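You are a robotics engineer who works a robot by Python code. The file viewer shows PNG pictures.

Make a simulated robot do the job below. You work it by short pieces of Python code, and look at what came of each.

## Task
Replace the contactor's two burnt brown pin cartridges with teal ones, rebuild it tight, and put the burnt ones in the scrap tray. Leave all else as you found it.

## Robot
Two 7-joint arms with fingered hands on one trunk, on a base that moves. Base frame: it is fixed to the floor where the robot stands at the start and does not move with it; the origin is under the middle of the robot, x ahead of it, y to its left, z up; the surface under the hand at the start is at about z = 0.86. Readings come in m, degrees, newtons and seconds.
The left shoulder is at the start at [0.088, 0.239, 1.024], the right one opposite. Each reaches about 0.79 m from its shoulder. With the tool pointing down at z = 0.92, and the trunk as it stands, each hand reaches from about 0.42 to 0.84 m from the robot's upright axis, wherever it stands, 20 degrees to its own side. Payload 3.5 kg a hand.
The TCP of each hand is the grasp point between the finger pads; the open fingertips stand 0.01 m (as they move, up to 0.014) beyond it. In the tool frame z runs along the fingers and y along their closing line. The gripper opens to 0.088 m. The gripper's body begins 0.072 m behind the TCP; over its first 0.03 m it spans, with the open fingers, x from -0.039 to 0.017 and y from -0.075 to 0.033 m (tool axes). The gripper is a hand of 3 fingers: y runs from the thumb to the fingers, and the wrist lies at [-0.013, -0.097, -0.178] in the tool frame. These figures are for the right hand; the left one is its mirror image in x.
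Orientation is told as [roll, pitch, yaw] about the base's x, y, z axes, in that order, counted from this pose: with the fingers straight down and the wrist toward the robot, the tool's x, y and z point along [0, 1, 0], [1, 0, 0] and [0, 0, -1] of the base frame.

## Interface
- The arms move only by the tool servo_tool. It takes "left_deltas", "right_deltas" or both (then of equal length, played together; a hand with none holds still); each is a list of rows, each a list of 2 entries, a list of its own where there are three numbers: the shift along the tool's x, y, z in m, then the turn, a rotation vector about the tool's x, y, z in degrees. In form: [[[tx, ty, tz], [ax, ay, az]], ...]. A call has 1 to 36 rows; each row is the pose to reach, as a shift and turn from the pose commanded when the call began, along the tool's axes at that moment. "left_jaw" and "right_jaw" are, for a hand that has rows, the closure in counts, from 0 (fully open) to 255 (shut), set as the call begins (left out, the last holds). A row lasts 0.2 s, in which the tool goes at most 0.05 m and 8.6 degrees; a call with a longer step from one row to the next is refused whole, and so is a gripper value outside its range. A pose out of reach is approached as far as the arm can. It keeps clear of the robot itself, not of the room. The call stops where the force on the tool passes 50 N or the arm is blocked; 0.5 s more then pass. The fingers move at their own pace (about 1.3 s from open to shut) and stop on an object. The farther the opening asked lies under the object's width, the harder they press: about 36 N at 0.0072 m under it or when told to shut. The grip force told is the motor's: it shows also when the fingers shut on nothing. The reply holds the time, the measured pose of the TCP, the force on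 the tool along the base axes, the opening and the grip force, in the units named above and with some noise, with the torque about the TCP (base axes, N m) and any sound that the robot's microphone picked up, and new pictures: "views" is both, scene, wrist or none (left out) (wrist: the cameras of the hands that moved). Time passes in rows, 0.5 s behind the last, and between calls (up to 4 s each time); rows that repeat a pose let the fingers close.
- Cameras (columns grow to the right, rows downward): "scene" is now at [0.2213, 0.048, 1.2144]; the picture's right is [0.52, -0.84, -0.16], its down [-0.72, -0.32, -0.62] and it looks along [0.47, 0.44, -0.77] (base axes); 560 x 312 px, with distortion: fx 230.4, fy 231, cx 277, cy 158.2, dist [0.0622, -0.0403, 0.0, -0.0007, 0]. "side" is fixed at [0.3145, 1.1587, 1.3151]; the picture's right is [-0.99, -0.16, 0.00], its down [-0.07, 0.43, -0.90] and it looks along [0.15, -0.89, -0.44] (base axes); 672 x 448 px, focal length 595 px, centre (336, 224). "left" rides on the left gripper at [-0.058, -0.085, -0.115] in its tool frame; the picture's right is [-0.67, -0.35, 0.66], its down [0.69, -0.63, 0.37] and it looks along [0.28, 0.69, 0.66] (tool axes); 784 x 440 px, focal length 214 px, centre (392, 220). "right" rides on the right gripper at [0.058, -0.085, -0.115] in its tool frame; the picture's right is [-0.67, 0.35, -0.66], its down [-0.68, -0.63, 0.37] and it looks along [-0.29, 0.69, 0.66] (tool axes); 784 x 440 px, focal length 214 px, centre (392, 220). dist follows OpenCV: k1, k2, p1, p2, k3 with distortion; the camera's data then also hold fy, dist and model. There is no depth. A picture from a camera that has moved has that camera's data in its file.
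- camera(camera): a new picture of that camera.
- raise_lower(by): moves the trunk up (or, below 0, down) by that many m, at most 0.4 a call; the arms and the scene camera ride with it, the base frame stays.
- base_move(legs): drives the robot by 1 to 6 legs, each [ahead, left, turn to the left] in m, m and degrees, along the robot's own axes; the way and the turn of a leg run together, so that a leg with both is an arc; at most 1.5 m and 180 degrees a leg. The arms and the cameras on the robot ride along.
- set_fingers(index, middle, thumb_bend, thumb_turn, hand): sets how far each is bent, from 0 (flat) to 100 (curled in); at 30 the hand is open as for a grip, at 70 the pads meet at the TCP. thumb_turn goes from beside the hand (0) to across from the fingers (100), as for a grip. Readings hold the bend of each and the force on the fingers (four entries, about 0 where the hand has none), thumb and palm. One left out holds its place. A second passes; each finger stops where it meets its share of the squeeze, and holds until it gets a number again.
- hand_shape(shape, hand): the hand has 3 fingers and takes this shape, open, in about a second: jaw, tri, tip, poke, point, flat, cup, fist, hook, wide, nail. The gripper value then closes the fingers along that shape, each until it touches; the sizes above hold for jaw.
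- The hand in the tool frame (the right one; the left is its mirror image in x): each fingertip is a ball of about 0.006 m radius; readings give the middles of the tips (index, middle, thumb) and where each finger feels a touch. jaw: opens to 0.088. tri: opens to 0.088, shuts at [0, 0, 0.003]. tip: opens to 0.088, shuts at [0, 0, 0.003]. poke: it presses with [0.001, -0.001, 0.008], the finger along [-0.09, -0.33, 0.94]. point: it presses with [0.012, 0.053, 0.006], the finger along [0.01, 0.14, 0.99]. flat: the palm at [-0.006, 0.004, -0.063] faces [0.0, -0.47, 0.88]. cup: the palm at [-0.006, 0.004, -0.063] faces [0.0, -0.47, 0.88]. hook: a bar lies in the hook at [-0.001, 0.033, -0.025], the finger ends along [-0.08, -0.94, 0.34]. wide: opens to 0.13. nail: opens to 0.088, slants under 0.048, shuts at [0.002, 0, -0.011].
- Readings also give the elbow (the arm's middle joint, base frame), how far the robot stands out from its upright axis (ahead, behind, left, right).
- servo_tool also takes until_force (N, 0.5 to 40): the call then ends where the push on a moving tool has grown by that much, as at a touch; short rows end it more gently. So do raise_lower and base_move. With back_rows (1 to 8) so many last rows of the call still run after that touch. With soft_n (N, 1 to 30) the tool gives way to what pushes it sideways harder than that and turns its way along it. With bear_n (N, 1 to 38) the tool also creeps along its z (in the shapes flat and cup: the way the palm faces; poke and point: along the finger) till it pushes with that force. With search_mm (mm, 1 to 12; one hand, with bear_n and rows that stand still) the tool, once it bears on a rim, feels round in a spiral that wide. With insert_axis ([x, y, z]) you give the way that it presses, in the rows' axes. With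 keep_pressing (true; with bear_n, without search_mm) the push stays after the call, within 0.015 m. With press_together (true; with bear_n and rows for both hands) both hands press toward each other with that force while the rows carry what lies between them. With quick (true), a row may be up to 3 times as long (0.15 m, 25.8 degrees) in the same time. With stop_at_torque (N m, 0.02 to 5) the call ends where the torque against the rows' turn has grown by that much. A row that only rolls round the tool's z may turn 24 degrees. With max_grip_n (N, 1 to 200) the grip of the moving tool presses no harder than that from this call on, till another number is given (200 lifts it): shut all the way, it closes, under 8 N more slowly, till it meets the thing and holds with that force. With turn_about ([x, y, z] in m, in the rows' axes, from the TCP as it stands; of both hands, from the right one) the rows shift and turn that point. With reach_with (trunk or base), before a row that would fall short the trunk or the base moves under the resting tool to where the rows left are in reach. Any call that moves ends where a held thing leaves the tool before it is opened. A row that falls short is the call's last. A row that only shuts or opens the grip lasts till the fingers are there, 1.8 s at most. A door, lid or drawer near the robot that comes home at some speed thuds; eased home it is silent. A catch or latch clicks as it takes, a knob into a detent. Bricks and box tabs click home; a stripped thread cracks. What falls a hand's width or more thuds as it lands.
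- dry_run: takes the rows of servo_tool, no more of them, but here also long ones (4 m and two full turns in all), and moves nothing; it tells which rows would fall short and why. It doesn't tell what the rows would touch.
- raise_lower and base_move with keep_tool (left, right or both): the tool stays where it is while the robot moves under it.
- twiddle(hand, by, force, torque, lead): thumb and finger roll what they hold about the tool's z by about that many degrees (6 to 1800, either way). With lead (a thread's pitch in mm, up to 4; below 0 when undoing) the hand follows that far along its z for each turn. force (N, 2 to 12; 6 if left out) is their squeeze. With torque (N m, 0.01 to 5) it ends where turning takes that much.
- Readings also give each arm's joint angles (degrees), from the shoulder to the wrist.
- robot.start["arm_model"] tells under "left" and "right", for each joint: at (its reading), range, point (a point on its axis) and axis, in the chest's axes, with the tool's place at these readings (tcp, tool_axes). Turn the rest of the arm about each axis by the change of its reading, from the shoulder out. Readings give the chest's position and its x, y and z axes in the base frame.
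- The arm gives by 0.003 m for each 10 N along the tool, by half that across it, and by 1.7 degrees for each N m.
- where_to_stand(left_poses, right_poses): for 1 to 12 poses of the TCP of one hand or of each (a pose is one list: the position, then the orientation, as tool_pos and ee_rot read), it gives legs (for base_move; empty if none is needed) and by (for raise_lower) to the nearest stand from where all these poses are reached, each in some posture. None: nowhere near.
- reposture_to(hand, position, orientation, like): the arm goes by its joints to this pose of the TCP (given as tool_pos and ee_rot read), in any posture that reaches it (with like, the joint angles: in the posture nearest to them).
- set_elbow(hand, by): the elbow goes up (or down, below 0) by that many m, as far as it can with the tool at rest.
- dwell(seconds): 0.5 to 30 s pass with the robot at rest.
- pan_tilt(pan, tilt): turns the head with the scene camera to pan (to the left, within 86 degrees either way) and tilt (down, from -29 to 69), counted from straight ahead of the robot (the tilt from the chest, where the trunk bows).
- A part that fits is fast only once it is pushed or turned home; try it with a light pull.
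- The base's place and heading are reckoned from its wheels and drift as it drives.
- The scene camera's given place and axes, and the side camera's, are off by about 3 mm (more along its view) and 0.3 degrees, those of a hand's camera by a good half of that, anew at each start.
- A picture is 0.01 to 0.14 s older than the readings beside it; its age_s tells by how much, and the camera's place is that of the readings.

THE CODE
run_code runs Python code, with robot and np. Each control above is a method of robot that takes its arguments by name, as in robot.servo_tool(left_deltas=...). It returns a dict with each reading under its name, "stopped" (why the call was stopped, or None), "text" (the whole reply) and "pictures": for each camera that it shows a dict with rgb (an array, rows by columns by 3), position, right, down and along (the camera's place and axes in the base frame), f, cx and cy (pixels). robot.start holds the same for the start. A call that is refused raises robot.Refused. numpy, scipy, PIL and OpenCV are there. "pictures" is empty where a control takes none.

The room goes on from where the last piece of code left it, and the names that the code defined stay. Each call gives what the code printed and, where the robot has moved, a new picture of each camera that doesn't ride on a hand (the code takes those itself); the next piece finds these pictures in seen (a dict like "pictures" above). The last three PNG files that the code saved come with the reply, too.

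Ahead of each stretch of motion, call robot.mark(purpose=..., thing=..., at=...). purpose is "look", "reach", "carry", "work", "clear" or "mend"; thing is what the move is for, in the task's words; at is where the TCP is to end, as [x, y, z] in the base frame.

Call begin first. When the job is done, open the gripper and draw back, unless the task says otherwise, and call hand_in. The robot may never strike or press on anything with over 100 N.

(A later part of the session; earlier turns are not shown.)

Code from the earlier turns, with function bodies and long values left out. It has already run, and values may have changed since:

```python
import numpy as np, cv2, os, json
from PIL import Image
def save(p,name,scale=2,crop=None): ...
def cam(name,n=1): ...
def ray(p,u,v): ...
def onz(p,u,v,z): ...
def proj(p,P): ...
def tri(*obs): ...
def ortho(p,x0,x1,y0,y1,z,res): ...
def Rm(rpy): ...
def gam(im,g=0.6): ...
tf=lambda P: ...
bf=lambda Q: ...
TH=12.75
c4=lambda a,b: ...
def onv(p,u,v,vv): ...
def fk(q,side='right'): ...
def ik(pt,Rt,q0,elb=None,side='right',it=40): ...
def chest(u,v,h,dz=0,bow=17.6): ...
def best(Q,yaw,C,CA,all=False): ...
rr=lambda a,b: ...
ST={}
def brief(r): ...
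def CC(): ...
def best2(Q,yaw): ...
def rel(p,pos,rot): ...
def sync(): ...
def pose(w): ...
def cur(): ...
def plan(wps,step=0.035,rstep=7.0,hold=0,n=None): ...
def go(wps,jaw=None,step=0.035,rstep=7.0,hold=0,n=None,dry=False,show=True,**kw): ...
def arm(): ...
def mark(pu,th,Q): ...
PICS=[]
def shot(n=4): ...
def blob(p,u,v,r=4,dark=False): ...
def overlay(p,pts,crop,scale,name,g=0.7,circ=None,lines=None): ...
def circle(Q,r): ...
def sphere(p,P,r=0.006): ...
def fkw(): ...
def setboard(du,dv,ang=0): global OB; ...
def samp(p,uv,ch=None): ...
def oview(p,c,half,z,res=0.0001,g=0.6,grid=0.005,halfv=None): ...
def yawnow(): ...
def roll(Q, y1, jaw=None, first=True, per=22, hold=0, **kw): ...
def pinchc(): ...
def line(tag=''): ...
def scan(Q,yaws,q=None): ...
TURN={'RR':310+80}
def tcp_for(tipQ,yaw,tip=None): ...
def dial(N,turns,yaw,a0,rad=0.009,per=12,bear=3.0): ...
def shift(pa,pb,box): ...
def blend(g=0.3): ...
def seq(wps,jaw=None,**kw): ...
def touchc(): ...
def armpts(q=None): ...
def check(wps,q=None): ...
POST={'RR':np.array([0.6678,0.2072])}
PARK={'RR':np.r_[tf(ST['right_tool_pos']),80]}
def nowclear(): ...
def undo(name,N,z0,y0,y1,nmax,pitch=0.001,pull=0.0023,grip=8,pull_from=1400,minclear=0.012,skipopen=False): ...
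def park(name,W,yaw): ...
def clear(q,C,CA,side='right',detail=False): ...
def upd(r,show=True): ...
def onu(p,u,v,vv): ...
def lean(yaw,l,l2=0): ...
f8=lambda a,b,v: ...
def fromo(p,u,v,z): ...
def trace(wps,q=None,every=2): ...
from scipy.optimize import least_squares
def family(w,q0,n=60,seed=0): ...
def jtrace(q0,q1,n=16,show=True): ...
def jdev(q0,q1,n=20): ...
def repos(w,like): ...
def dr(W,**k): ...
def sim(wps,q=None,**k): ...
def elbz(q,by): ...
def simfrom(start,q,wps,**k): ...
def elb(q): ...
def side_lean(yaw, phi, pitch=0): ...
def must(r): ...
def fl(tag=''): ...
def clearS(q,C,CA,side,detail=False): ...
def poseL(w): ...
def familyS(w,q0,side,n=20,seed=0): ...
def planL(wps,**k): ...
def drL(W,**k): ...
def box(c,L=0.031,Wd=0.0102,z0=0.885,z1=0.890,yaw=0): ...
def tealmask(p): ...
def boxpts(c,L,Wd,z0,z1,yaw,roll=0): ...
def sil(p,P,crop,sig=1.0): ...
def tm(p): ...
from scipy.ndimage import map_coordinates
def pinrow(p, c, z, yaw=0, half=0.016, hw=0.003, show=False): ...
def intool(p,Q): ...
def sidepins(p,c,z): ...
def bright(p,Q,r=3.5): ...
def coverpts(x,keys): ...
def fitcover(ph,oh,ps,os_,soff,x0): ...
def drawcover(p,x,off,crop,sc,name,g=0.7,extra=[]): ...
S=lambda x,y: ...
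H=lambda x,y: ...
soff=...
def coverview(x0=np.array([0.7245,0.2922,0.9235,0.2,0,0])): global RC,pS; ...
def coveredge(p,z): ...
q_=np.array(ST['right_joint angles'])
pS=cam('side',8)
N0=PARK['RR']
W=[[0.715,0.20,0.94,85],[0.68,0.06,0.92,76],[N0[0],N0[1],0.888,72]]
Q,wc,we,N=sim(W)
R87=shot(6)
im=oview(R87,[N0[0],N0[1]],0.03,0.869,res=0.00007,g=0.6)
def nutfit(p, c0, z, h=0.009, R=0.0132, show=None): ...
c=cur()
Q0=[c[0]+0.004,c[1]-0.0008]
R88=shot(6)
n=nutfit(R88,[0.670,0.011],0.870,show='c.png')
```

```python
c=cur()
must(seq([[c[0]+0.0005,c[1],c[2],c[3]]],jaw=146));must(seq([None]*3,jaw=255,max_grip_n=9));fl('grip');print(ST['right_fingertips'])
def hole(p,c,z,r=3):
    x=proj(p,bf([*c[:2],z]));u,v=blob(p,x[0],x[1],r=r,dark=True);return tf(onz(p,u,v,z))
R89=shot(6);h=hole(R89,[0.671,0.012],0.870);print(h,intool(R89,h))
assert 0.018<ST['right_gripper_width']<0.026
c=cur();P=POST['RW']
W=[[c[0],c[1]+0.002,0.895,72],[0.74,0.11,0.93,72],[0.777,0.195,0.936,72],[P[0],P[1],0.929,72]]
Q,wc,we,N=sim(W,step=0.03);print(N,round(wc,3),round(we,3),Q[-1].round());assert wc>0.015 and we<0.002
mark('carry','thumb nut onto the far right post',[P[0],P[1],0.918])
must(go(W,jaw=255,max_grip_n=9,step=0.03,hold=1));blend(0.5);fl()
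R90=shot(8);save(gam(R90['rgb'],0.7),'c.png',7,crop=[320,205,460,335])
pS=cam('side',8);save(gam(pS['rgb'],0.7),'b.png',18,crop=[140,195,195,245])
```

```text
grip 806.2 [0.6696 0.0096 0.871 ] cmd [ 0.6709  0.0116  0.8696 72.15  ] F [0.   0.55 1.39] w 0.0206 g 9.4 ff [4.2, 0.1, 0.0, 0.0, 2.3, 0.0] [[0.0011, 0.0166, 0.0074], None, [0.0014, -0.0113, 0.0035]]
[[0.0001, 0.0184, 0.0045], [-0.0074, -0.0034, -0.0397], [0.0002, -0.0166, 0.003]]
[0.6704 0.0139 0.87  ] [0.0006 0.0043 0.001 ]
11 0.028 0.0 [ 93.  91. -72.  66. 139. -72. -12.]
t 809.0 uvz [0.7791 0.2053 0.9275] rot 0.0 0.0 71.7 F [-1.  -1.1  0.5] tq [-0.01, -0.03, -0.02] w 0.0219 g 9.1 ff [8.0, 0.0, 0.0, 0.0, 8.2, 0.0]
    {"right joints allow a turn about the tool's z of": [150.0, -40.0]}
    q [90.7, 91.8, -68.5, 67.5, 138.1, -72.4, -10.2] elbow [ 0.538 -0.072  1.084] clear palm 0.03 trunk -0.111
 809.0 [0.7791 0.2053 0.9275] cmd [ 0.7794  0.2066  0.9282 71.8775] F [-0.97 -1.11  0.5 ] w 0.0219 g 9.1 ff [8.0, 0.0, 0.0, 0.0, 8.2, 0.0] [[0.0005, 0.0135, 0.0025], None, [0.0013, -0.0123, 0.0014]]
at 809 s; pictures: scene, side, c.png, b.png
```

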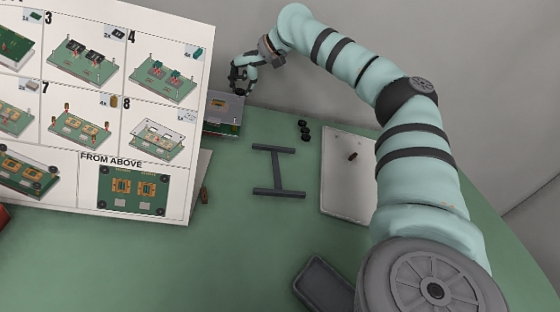

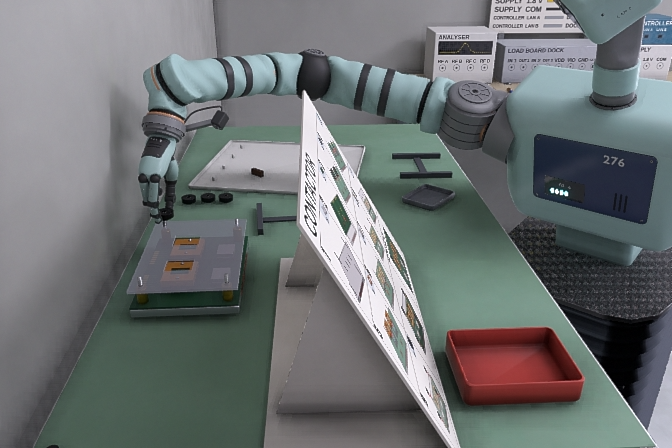

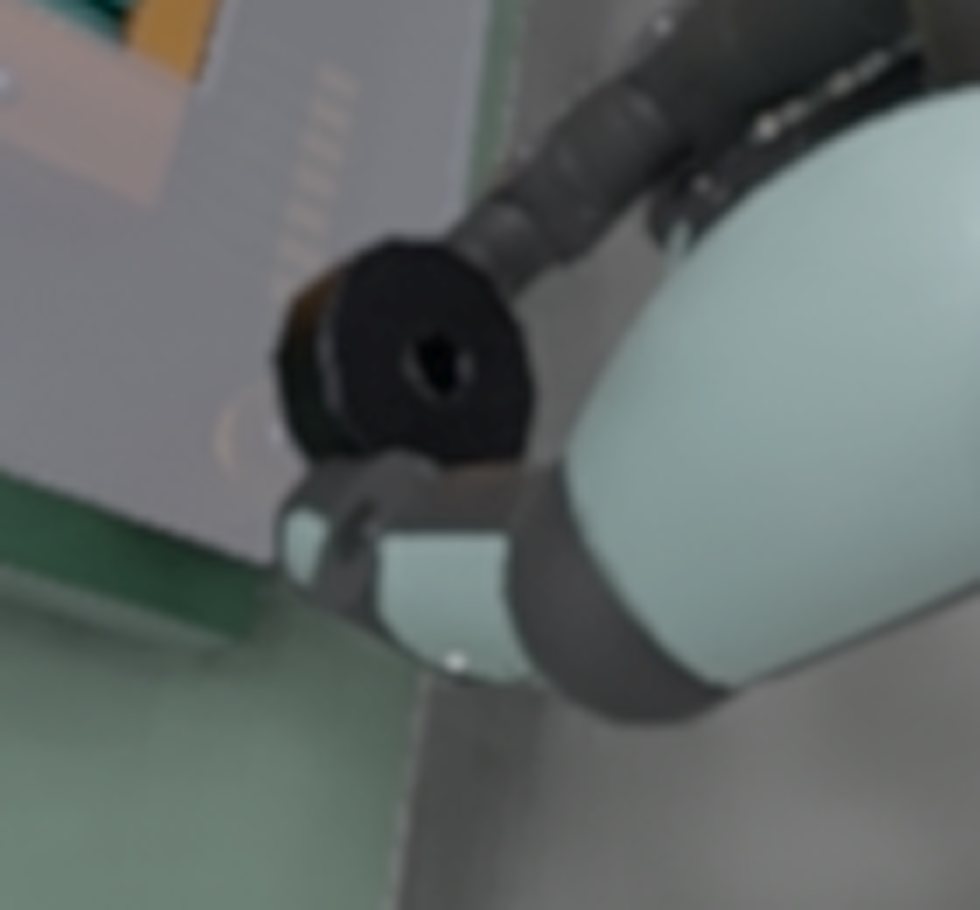

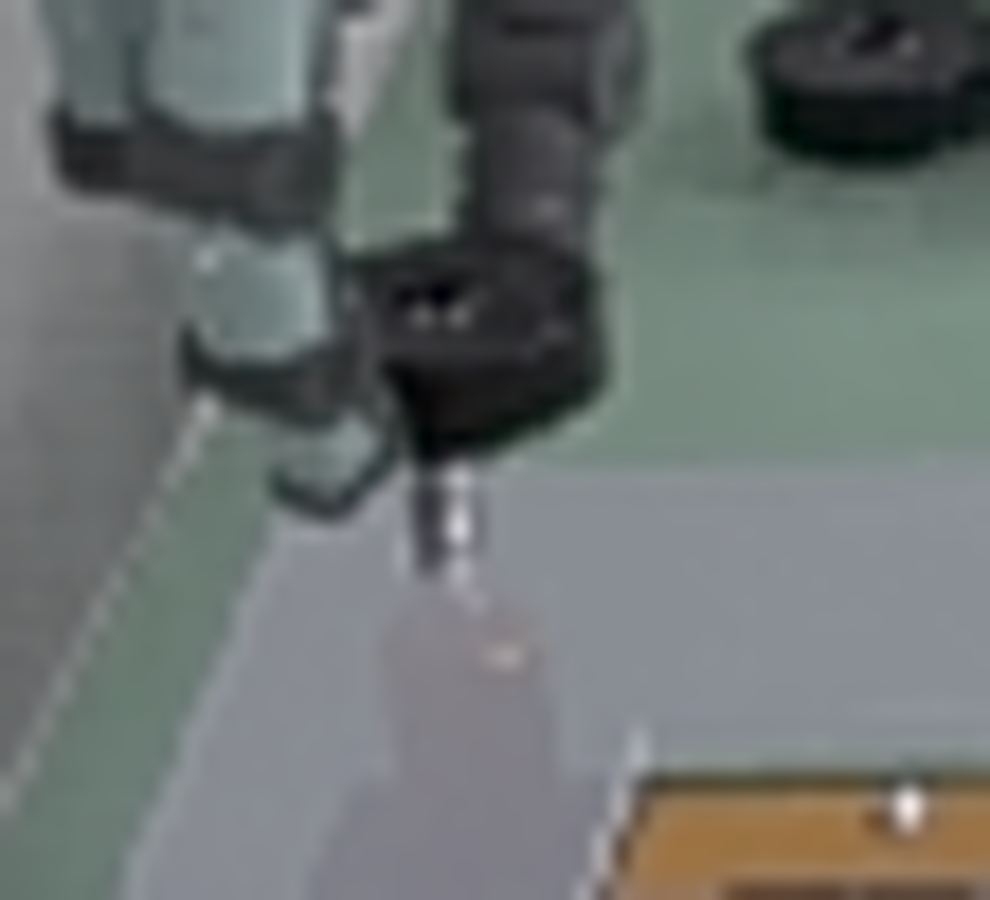

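```python
def offs(p): 
    q=dict(p);q['cx']=p['cx']+soff[0];q['cy']=p['cy']+soff[1];return q
hx=(320+438/7,205+364/7)
P3,e=tri((R90,*hx),(offs(pS),140+437/18,195+294/18));print('hole',tf(P3),e,'tool',intool(R90,tf(P3)))
for z in (0.926,0.928,0.930): print(z,tf(onz(R90,*hx,z)),intool(R90,tf(onz(R90,*hx,z))))
print('post side',proj(offs(pS),bf([*POST['RW'],0.9145])),proj(offs(pS),bf([*POST['RW'],0.905])),'seen',(140+445/18,195+475/18),(140+449/18,195+560/18))
ims=[oview(R90,POST['RR'],0.015,0.9145,res=0.00006,g=0.9),oview(R90,POST['RW'],0.015,0.8998,res=0.00006,g=0.9)]
Image.fromarray(np.hstack(ims)).save('a.png')
save(gam(R90['rgb'],0.8),'c.png',2)
```

```text
hole [0.779  0.2079 0.9311] [array([-0.4, -0.1]), array([-0.2, -0.1])] tool [ 0.001   0.0025 -0.0036]
0.926 [0.783  0.2109 0.926 ] [-0.0019  0.0065  0.0015]
0.928 [0.7815 0.2098 0.928 ] [-0.0009  0.005  -0.0005]
0.93 [0.7801 0.2087 0.93  ] [ 0.0001  0.0035 -0.0025]
post side [165.0026 220.8723] [165.7636 226.3324] seen (164.72222222222223, 221.38888888888889) (164.94444444444446, 226.11111111111111)
at 809 s; pictures: a.png, c.png
```

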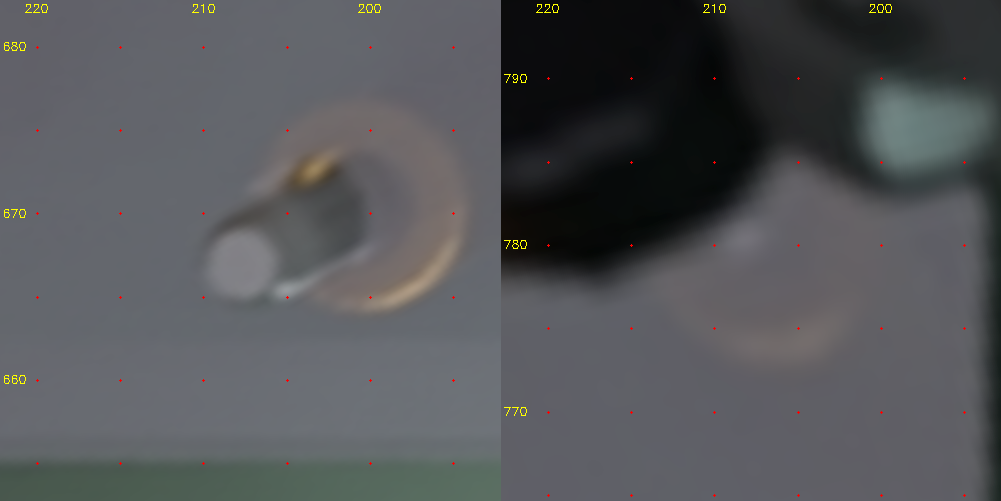

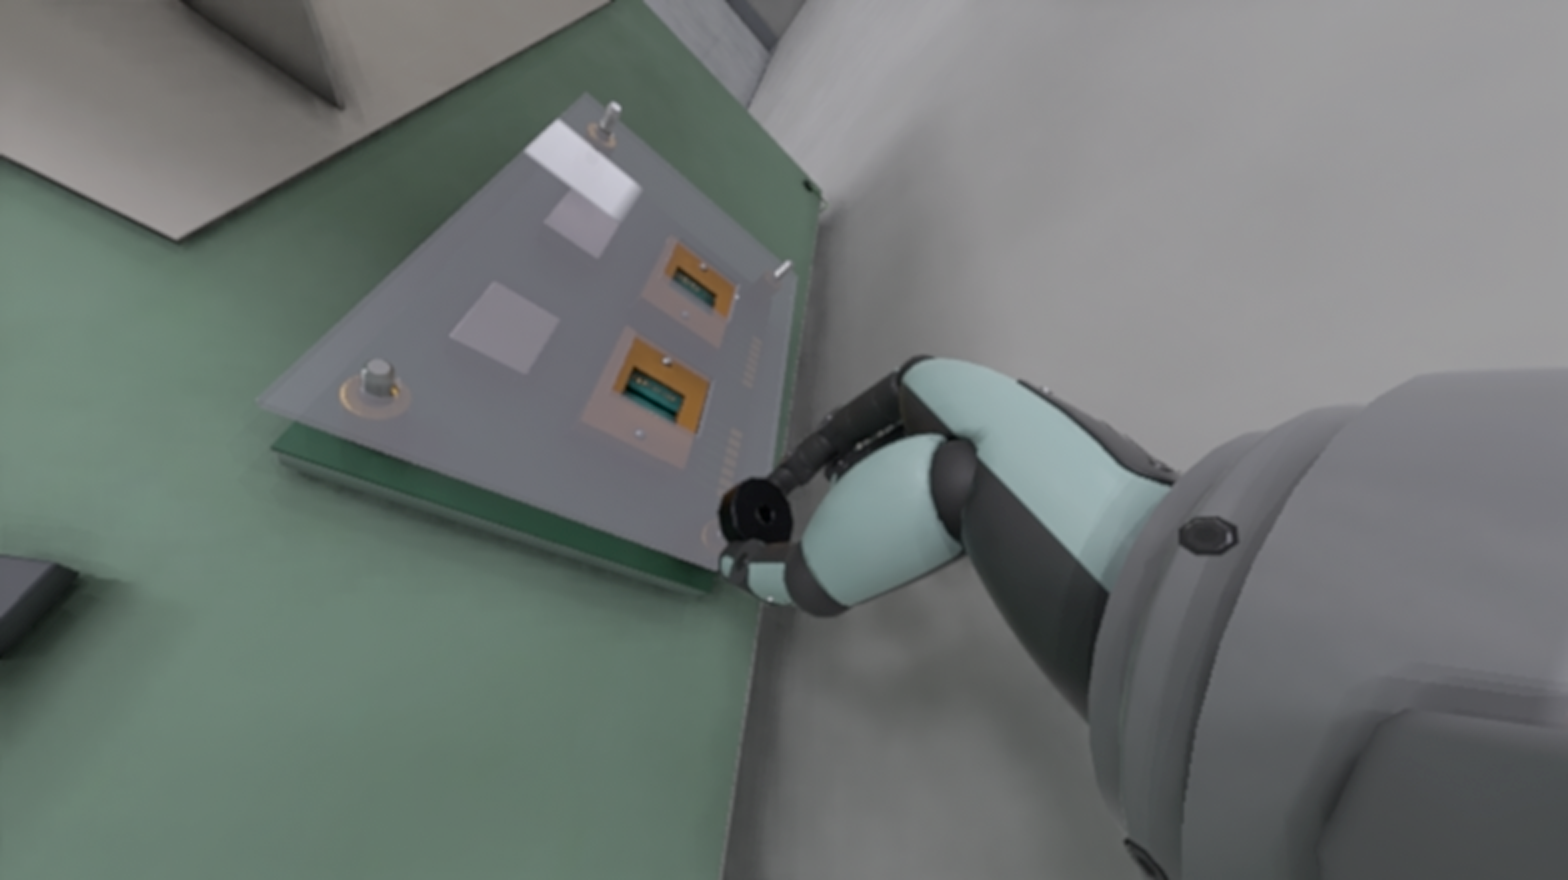

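```python
c=cur();Q0=[c[0]+0.0006,c[1]-0.0002]
r=seq([[*Q0,z,72] for z in (0.926,0.9245,0.923,0.9215,0.92,0.9185,0.917,0.9155,0.914,0.9125,0.911)],jaw=255,max_grip_n=9,until_force=2.5);fl();print(ST['right_wrist_torque'])
R91=shot(8);save(gam(R91['rgb'],0.7),'c.png',7,crop=[320,205,460,335])
pS=cam('side',8);save(gam(pS['rgb'],0.7),'b.png',18,crop=[140,195,195,245])
```

```text
STOPPED stopped in row 5 (right hand): the force on the tool changed by as much as was asked; the commanded pose now lies on the row's line, as far along as the tool got
 810.5 [0.7813 0.2068 0.9238] cmd [ 0.7813  0.2068  0.9238 71.65  ] F [ 0.63  0.98 -0.4 ] w 0.0218 g 8.5 ff [8.4, 0.1, 0.0, 0.0, 8.1, 0.0] [[0.0, 0.0138, 0.0035], None, [0.0007, -0.0116, 0.0028]]
[-0.02, 0.0, 0.0]
at 810 s; pictures: scene, side, c.png, b.png
```

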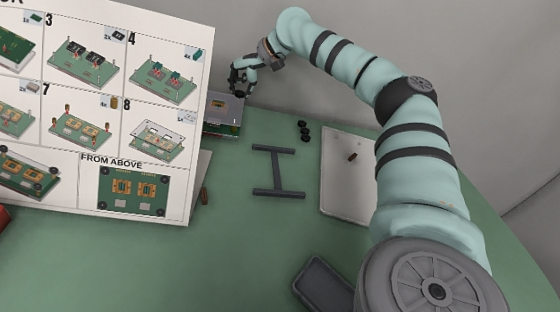

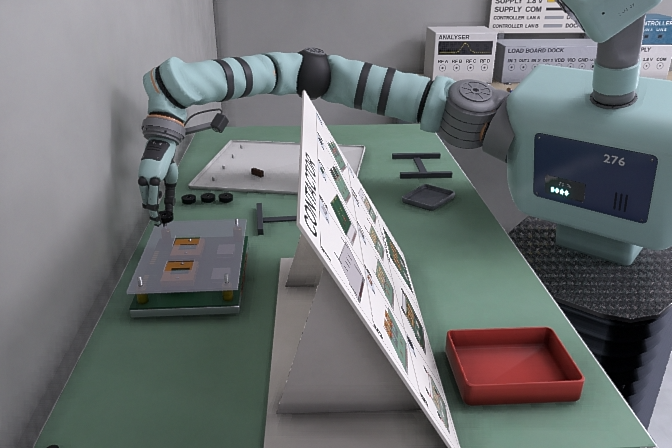

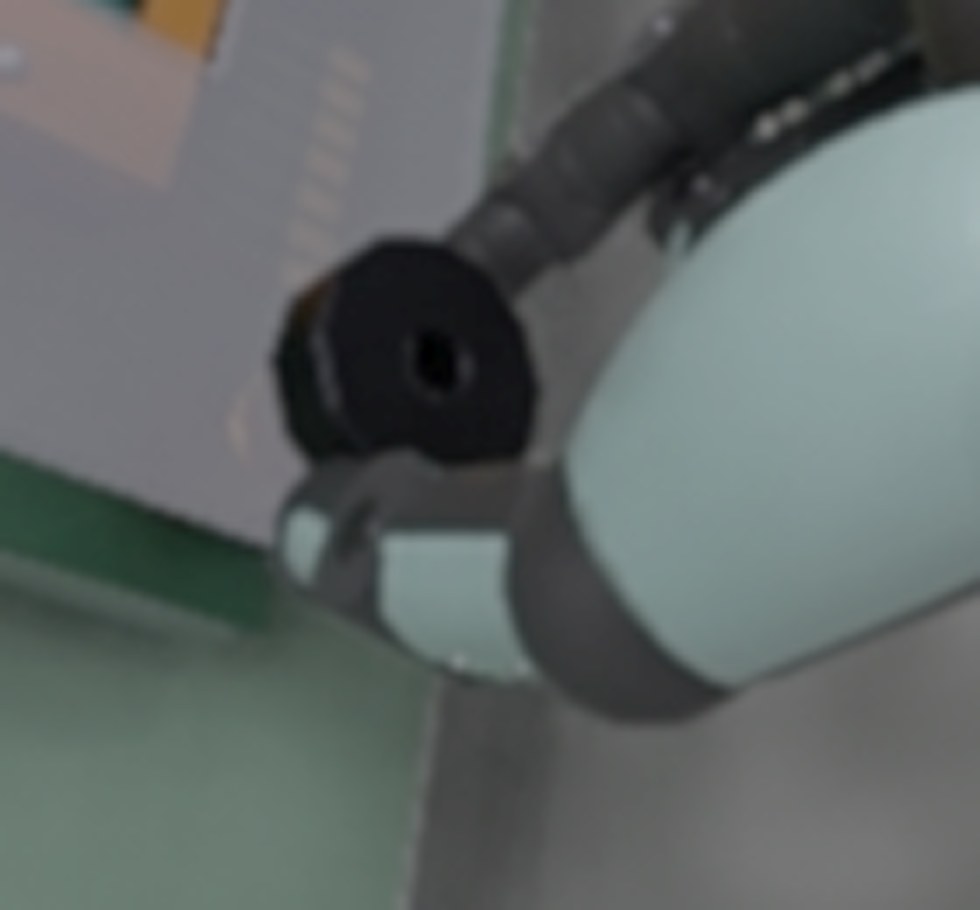

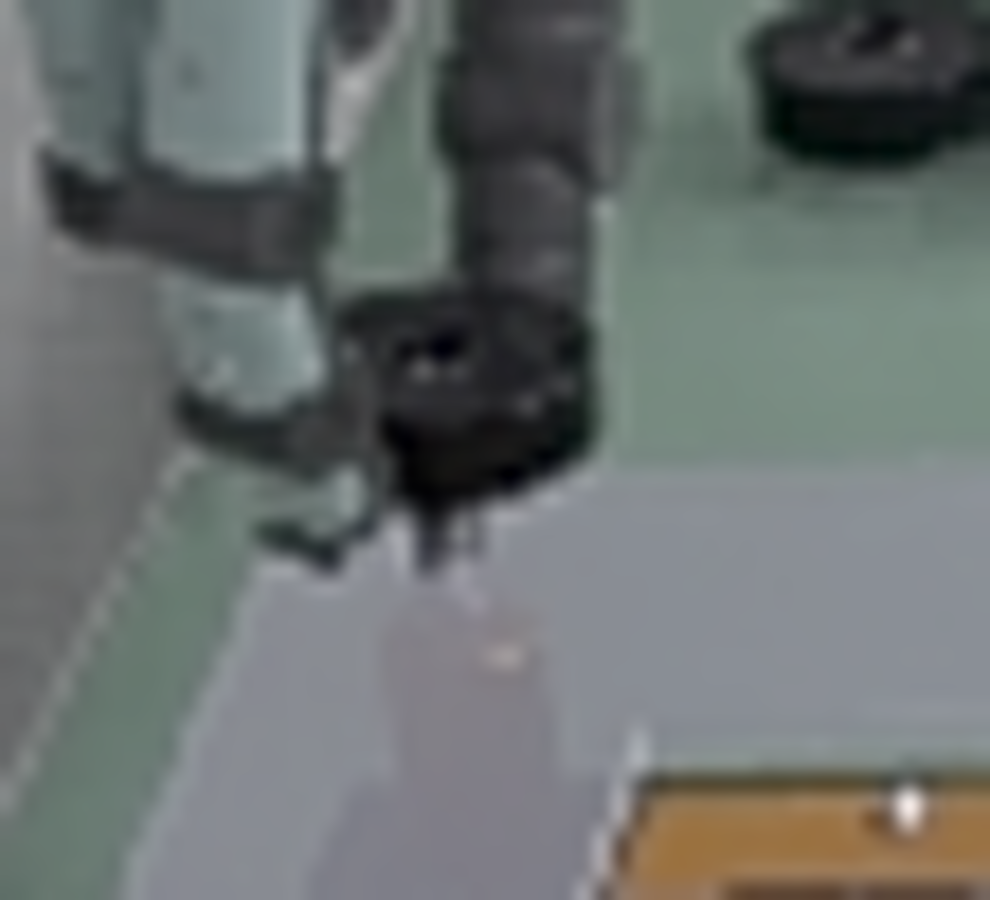

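```python
def disc(p,c,z,R=0.002):
    # centre of the bright flat top of a post
    res=0.00005;im=oview(p,c,0.006,z,res=res,g=1,grid=0).astype(np.float32).mean(2)
    k=np.zeros((161,161),np.float32);cv2.circle(k,(80,80),int(R/res)+14,-1,-1);cv2.circle(k,(80,80),int(R/res)-2,0,-1);k/=-k.sum()
    k2=np.zeros_like(k);cv2.circle(k2,(80,80),int(R/res)-2,1,-1);k+=k2/k2.sum()
    s=cv2.filter2D(im,-1,k);s[:60]=s[-60:]=-99;s[:,:60]=s[:,-60:]=-99;i,j=np.unravel_index(s.argmax(),s.shape)
    return np.array([c[0]+0.006-i*res,c[1]+0.006-j*res])
for p in (R90,R91):
    print('RR',disc(p,POST['RR'],0.9145),'dowel',bright(p,[0.7372,0.2375,0.896],r=2),'cam',tf(p['position']))
hx=(320+436/7,205+361/7)
P3,e=tri((R91,*hx),(offs(pS),140+435/18,195+345/18));print('hole',tf(P3),e,'tool',intool(R91,tf(P3)))
for z in (0.924,0.925,0.926,0.927): print(z,tf(onz(R91,*hx,z)))
ims=[oview(R91,POST['RR'],0.015,0.9145,res=0.00006,g=0.9),oview(R91,POST['RW'],0.015,0.8998,res=0.00006,g=0.9)]
Image.fromarray(np.hstack(ims)).save('a.png')
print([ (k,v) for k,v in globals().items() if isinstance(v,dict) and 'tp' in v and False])
for i,p in enumerate(PICS):
    t=tf(p['tp'])
    if np.hypot(t[0]-0.7797,t[1]-0.2078)<0.01: print(i,t,round(p['tr'][2]-TH,1),p['tips'][0][1]-p['tips'][2][1])
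```

```text
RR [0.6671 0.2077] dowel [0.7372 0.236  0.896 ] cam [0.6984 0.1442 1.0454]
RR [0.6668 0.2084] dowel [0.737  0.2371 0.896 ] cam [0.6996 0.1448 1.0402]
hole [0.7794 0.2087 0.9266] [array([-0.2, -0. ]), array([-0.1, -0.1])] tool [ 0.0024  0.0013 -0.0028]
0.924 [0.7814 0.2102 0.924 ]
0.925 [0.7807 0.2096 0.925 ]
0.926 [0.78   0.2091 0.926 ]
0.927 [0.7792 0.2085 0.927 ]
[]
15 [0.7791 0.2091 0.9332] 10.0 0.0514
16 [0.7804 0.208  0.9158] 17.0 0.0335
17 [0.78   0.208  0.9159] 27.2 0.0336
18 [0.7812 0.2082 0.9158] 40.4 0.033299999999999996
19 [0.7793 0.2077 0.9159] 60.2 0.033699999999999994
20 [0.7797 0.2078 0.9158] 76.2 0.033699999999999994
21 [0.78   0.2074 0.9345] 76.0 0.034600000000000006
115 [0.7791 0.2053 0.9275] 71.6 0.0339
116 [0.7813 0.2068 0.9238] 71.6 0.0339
at 810 s; pictures: a.png
```

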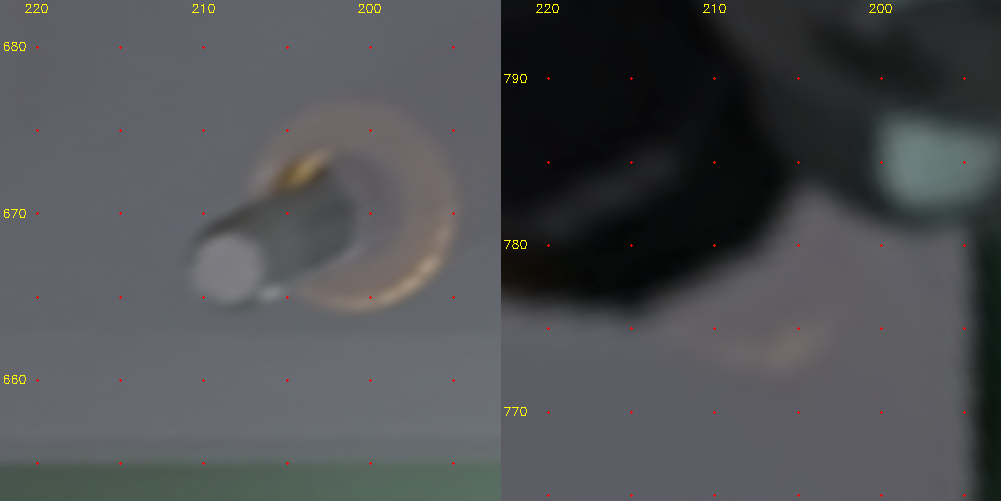

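```python
ims=[cv2.resize(gam(PICS[i]['rgb'],0.7)[215:315,330:440],None,fx=5,fy=5,interpolation=cv2.INTER_CUBIC) for i in (15,20,21,116)]
Image.fromarray(np.vstack([np.hstack(ims[:2]),np.hstack(ims[2:])])).save('a.png')
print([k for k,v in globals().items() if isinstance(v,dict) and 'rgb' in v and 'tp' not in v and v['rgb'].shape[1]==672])
print(TURN)
```

```text
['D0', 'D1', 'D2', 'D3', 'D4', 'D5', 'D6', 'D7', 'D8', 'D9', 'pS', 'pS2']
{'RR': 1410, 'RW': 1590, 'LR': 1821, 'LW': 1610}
at 810 s; pictures: a.png
```

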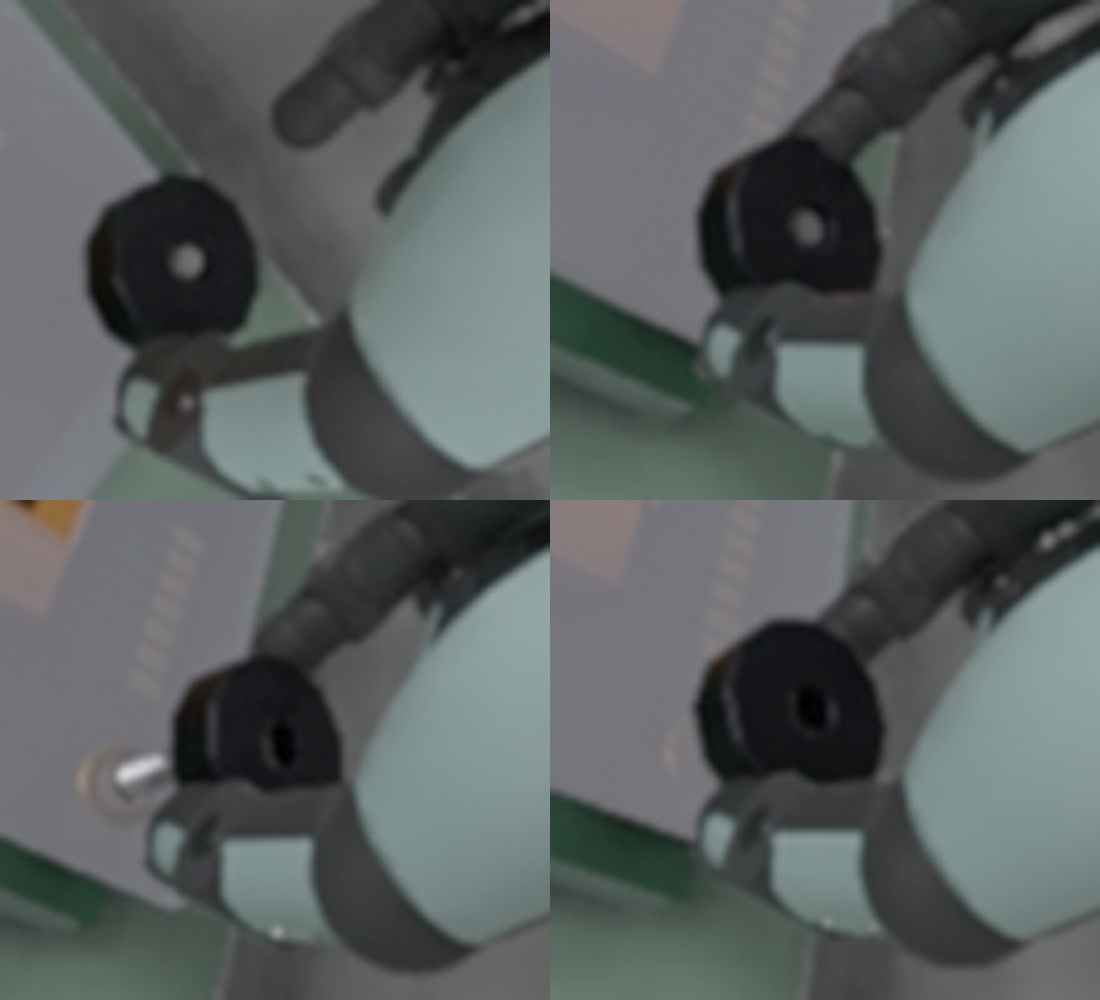

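```python
p=PICS[20];a=disc(p,POST['RR'],0.9145);b=bright(p,[*POST['RW'],0.9145],r=2.5)[:2];d=bright(p,[0.7372,0.2375,0.896],r=2)[:2];print('P20',a,b,d,'RW-RR',b-a,'RW-dowel',b-d,tf(p['position']))
p=PICS[19];a=disc(p,POST['RR'],0.9145);b=bright(p,[*POST['RW'],0.9145],r=2.5)[:2];d=bright(p,[0.7372,0.2375,0.896],r=2)[:2];print('P19',a,b,d,'RW-RR',b-a,'RW-dowel',b-d,tf(p['position']))
ims=[oview(p_,[0.7797,0.2078],0.017,z_,res=0.00006,g=0.45) for p_,z_ in ((PICS[20],0.9145),(R91,0.9262))]
Image.fromarray(np.hstack(ims)).save('a.png')
```

```text
P20 [0.6679 0.2074] [0.7822 0.2074] [0.7377 0.2356] RW-RR [0.1142 0.0001] RW-dowel [ 0.0445 -0.0282] [0.705  0.1378 1.0303]
P19 [0.6672 0.2089] [0.7819 0.2091] [0.737  0.2375] RW-RR [0.1146 0.0002] RW-dowel [ 0.0449 -0.0284] [0.6881 0.1631 1.031 ]
at 810 s; pictures: a.png
```

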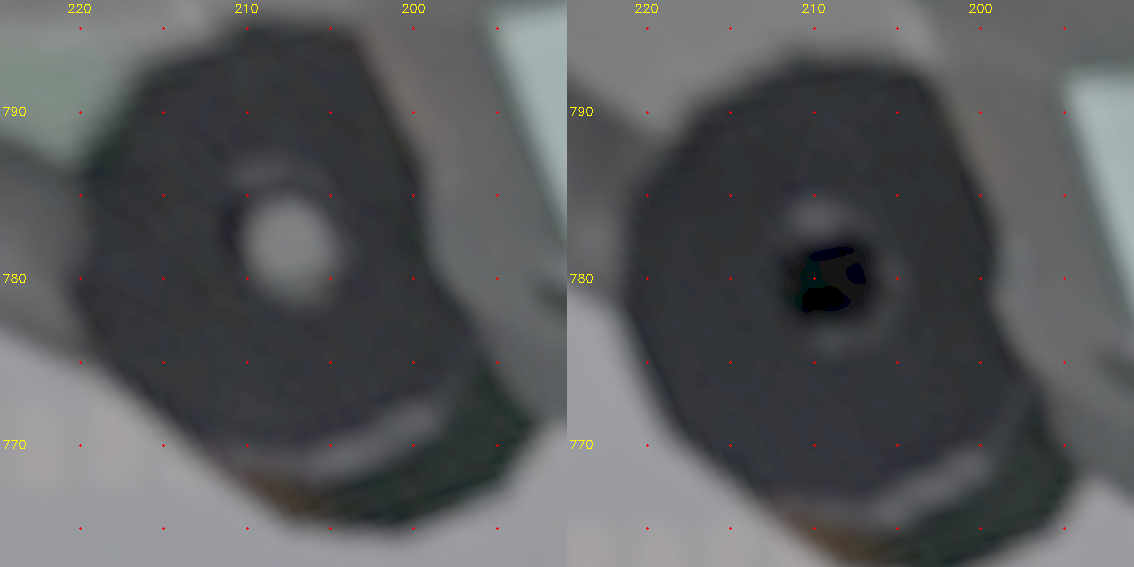

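```python
c=cur();Q0=[c[0]+0.001,c[1]-0.00075]
r=seq([[*Q0,z,72] for z in (0.9238,0.923,0.922,0.921,0.92,0.9185,0.917,0.9155,0.914,0.9125)],jaw=255,max_grip_n=9,until_force=3.5);fl();print(ST['right_wrist_torque'])
R92=shot(8);save(gam(R92['rgb'],0.7),'c.png',7,crop=[320,205,460,335])
pS=cam('side',8);save(gam(pS['rgb'],0.7),'b.png',18,crop=[140,195,195,245])
```

```text
STOPPED stopped in row 10 (right hand): the force on the tool changed by as much as was asked; the commanded pose now lies on the row's line, as far along as the tool got
 813.0 [0.7823 0.2047 0.9162] cmd [ 0.7823  0.2047  0.9162 72.25  ] F [ 0.65  1.49 -0.1 ] w 0.0218 g 9.1 ff [8.9, 0.1, 0.1, 0.0, 7.9, 0.0] [[0.001, 0.0141, 0.0028], None, [0.0006, -0.012, 0.0019]]
[0.01, -0.01, -0.01]
at 813 s; pictures: scene, side, c.png, b.png
```

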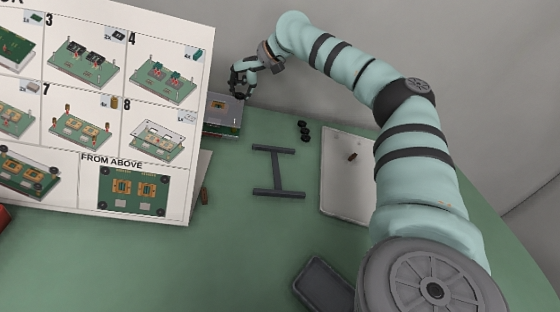

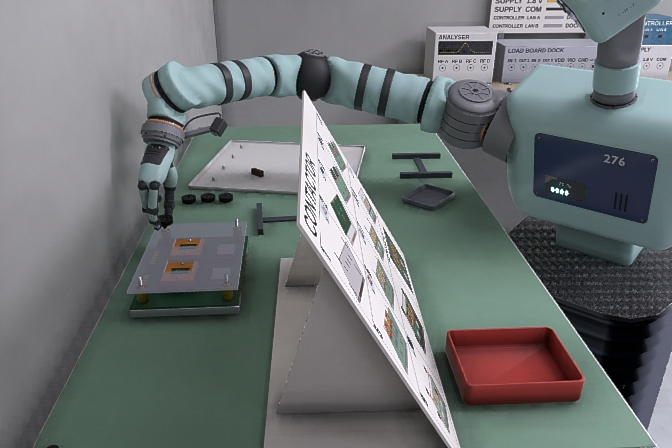

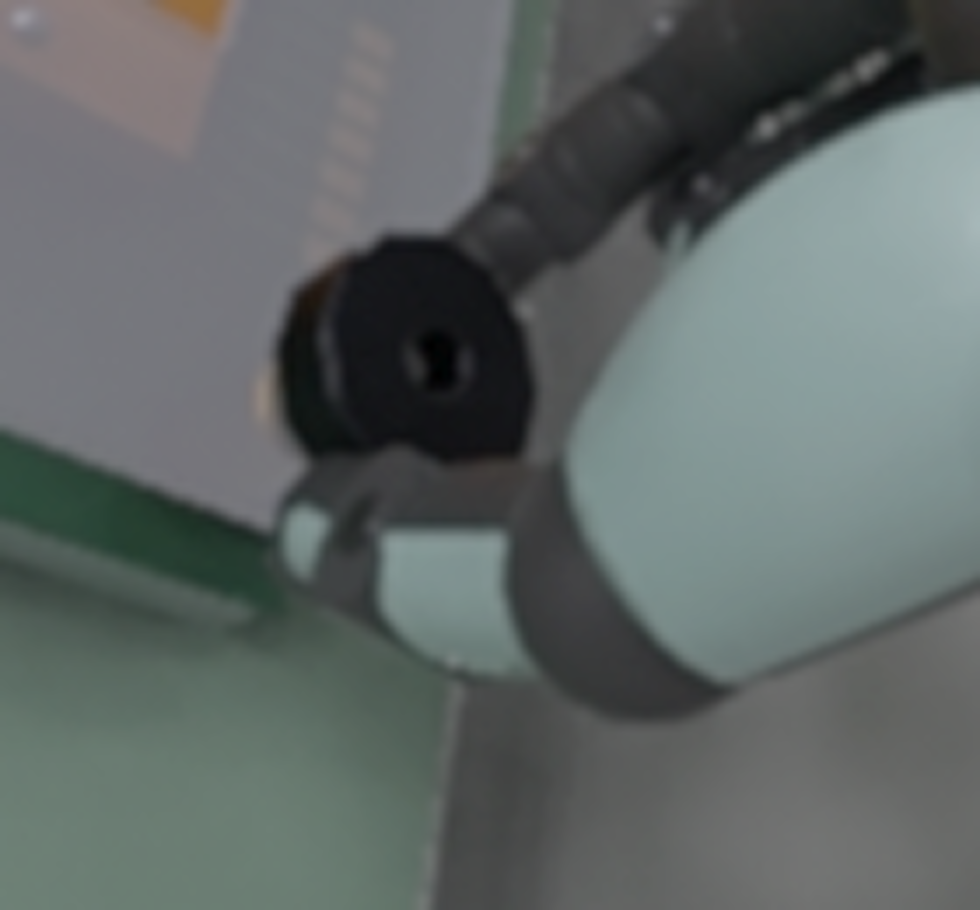

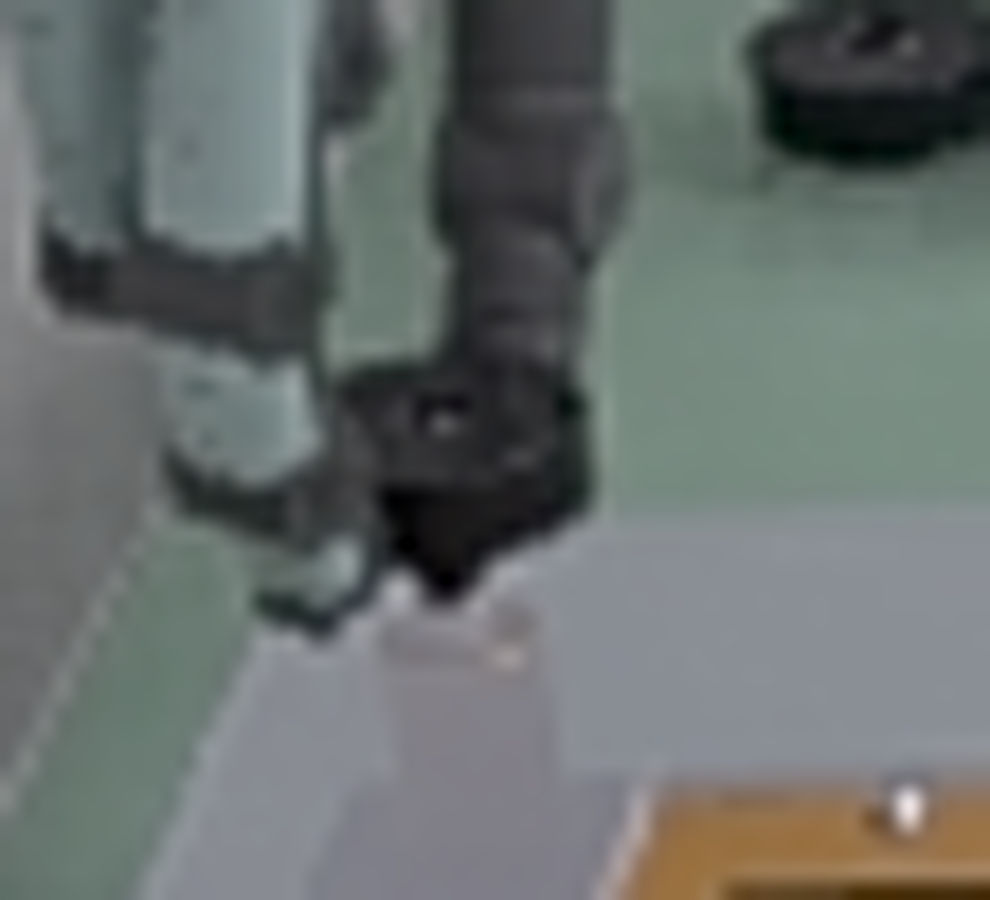

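```python
ims=[]
for nm in ('D0','D4','D6','D7','D8','pS'):
    im=cv2.resize(gam(globals()[nm]['rgb'],0.8)[205:325,120:260],None,fx=3.6,fy=3.6,interpolation=cv2.INTER_CUBIC);cv2.putText(im,nm,(5,20),0,0.7,(255,255,0),2)
    for y in (20*3.6,88*3.6): cv2.line(im,(0,int(y)),(40,int(y)),(255,0,0),1);cv2.line(im,(460,int(y)),(504,int(y)),(255,0,0),1)
    ims.append(im)
Image.fromarray(np.vstack([np.hstack(ims[:3]),np.hstack(ims[3:])])).save('a.png')
drawcover(pS,np.array([0.7240,0.2922,0.9034,0.2,0,0]),soff,[110,195,260,325],8,'b.png')
save(gam(R92['rgb'],0.8),'c.png',2)
```

```text
at 813 s; pictures: a.png, b.png, c.png
```

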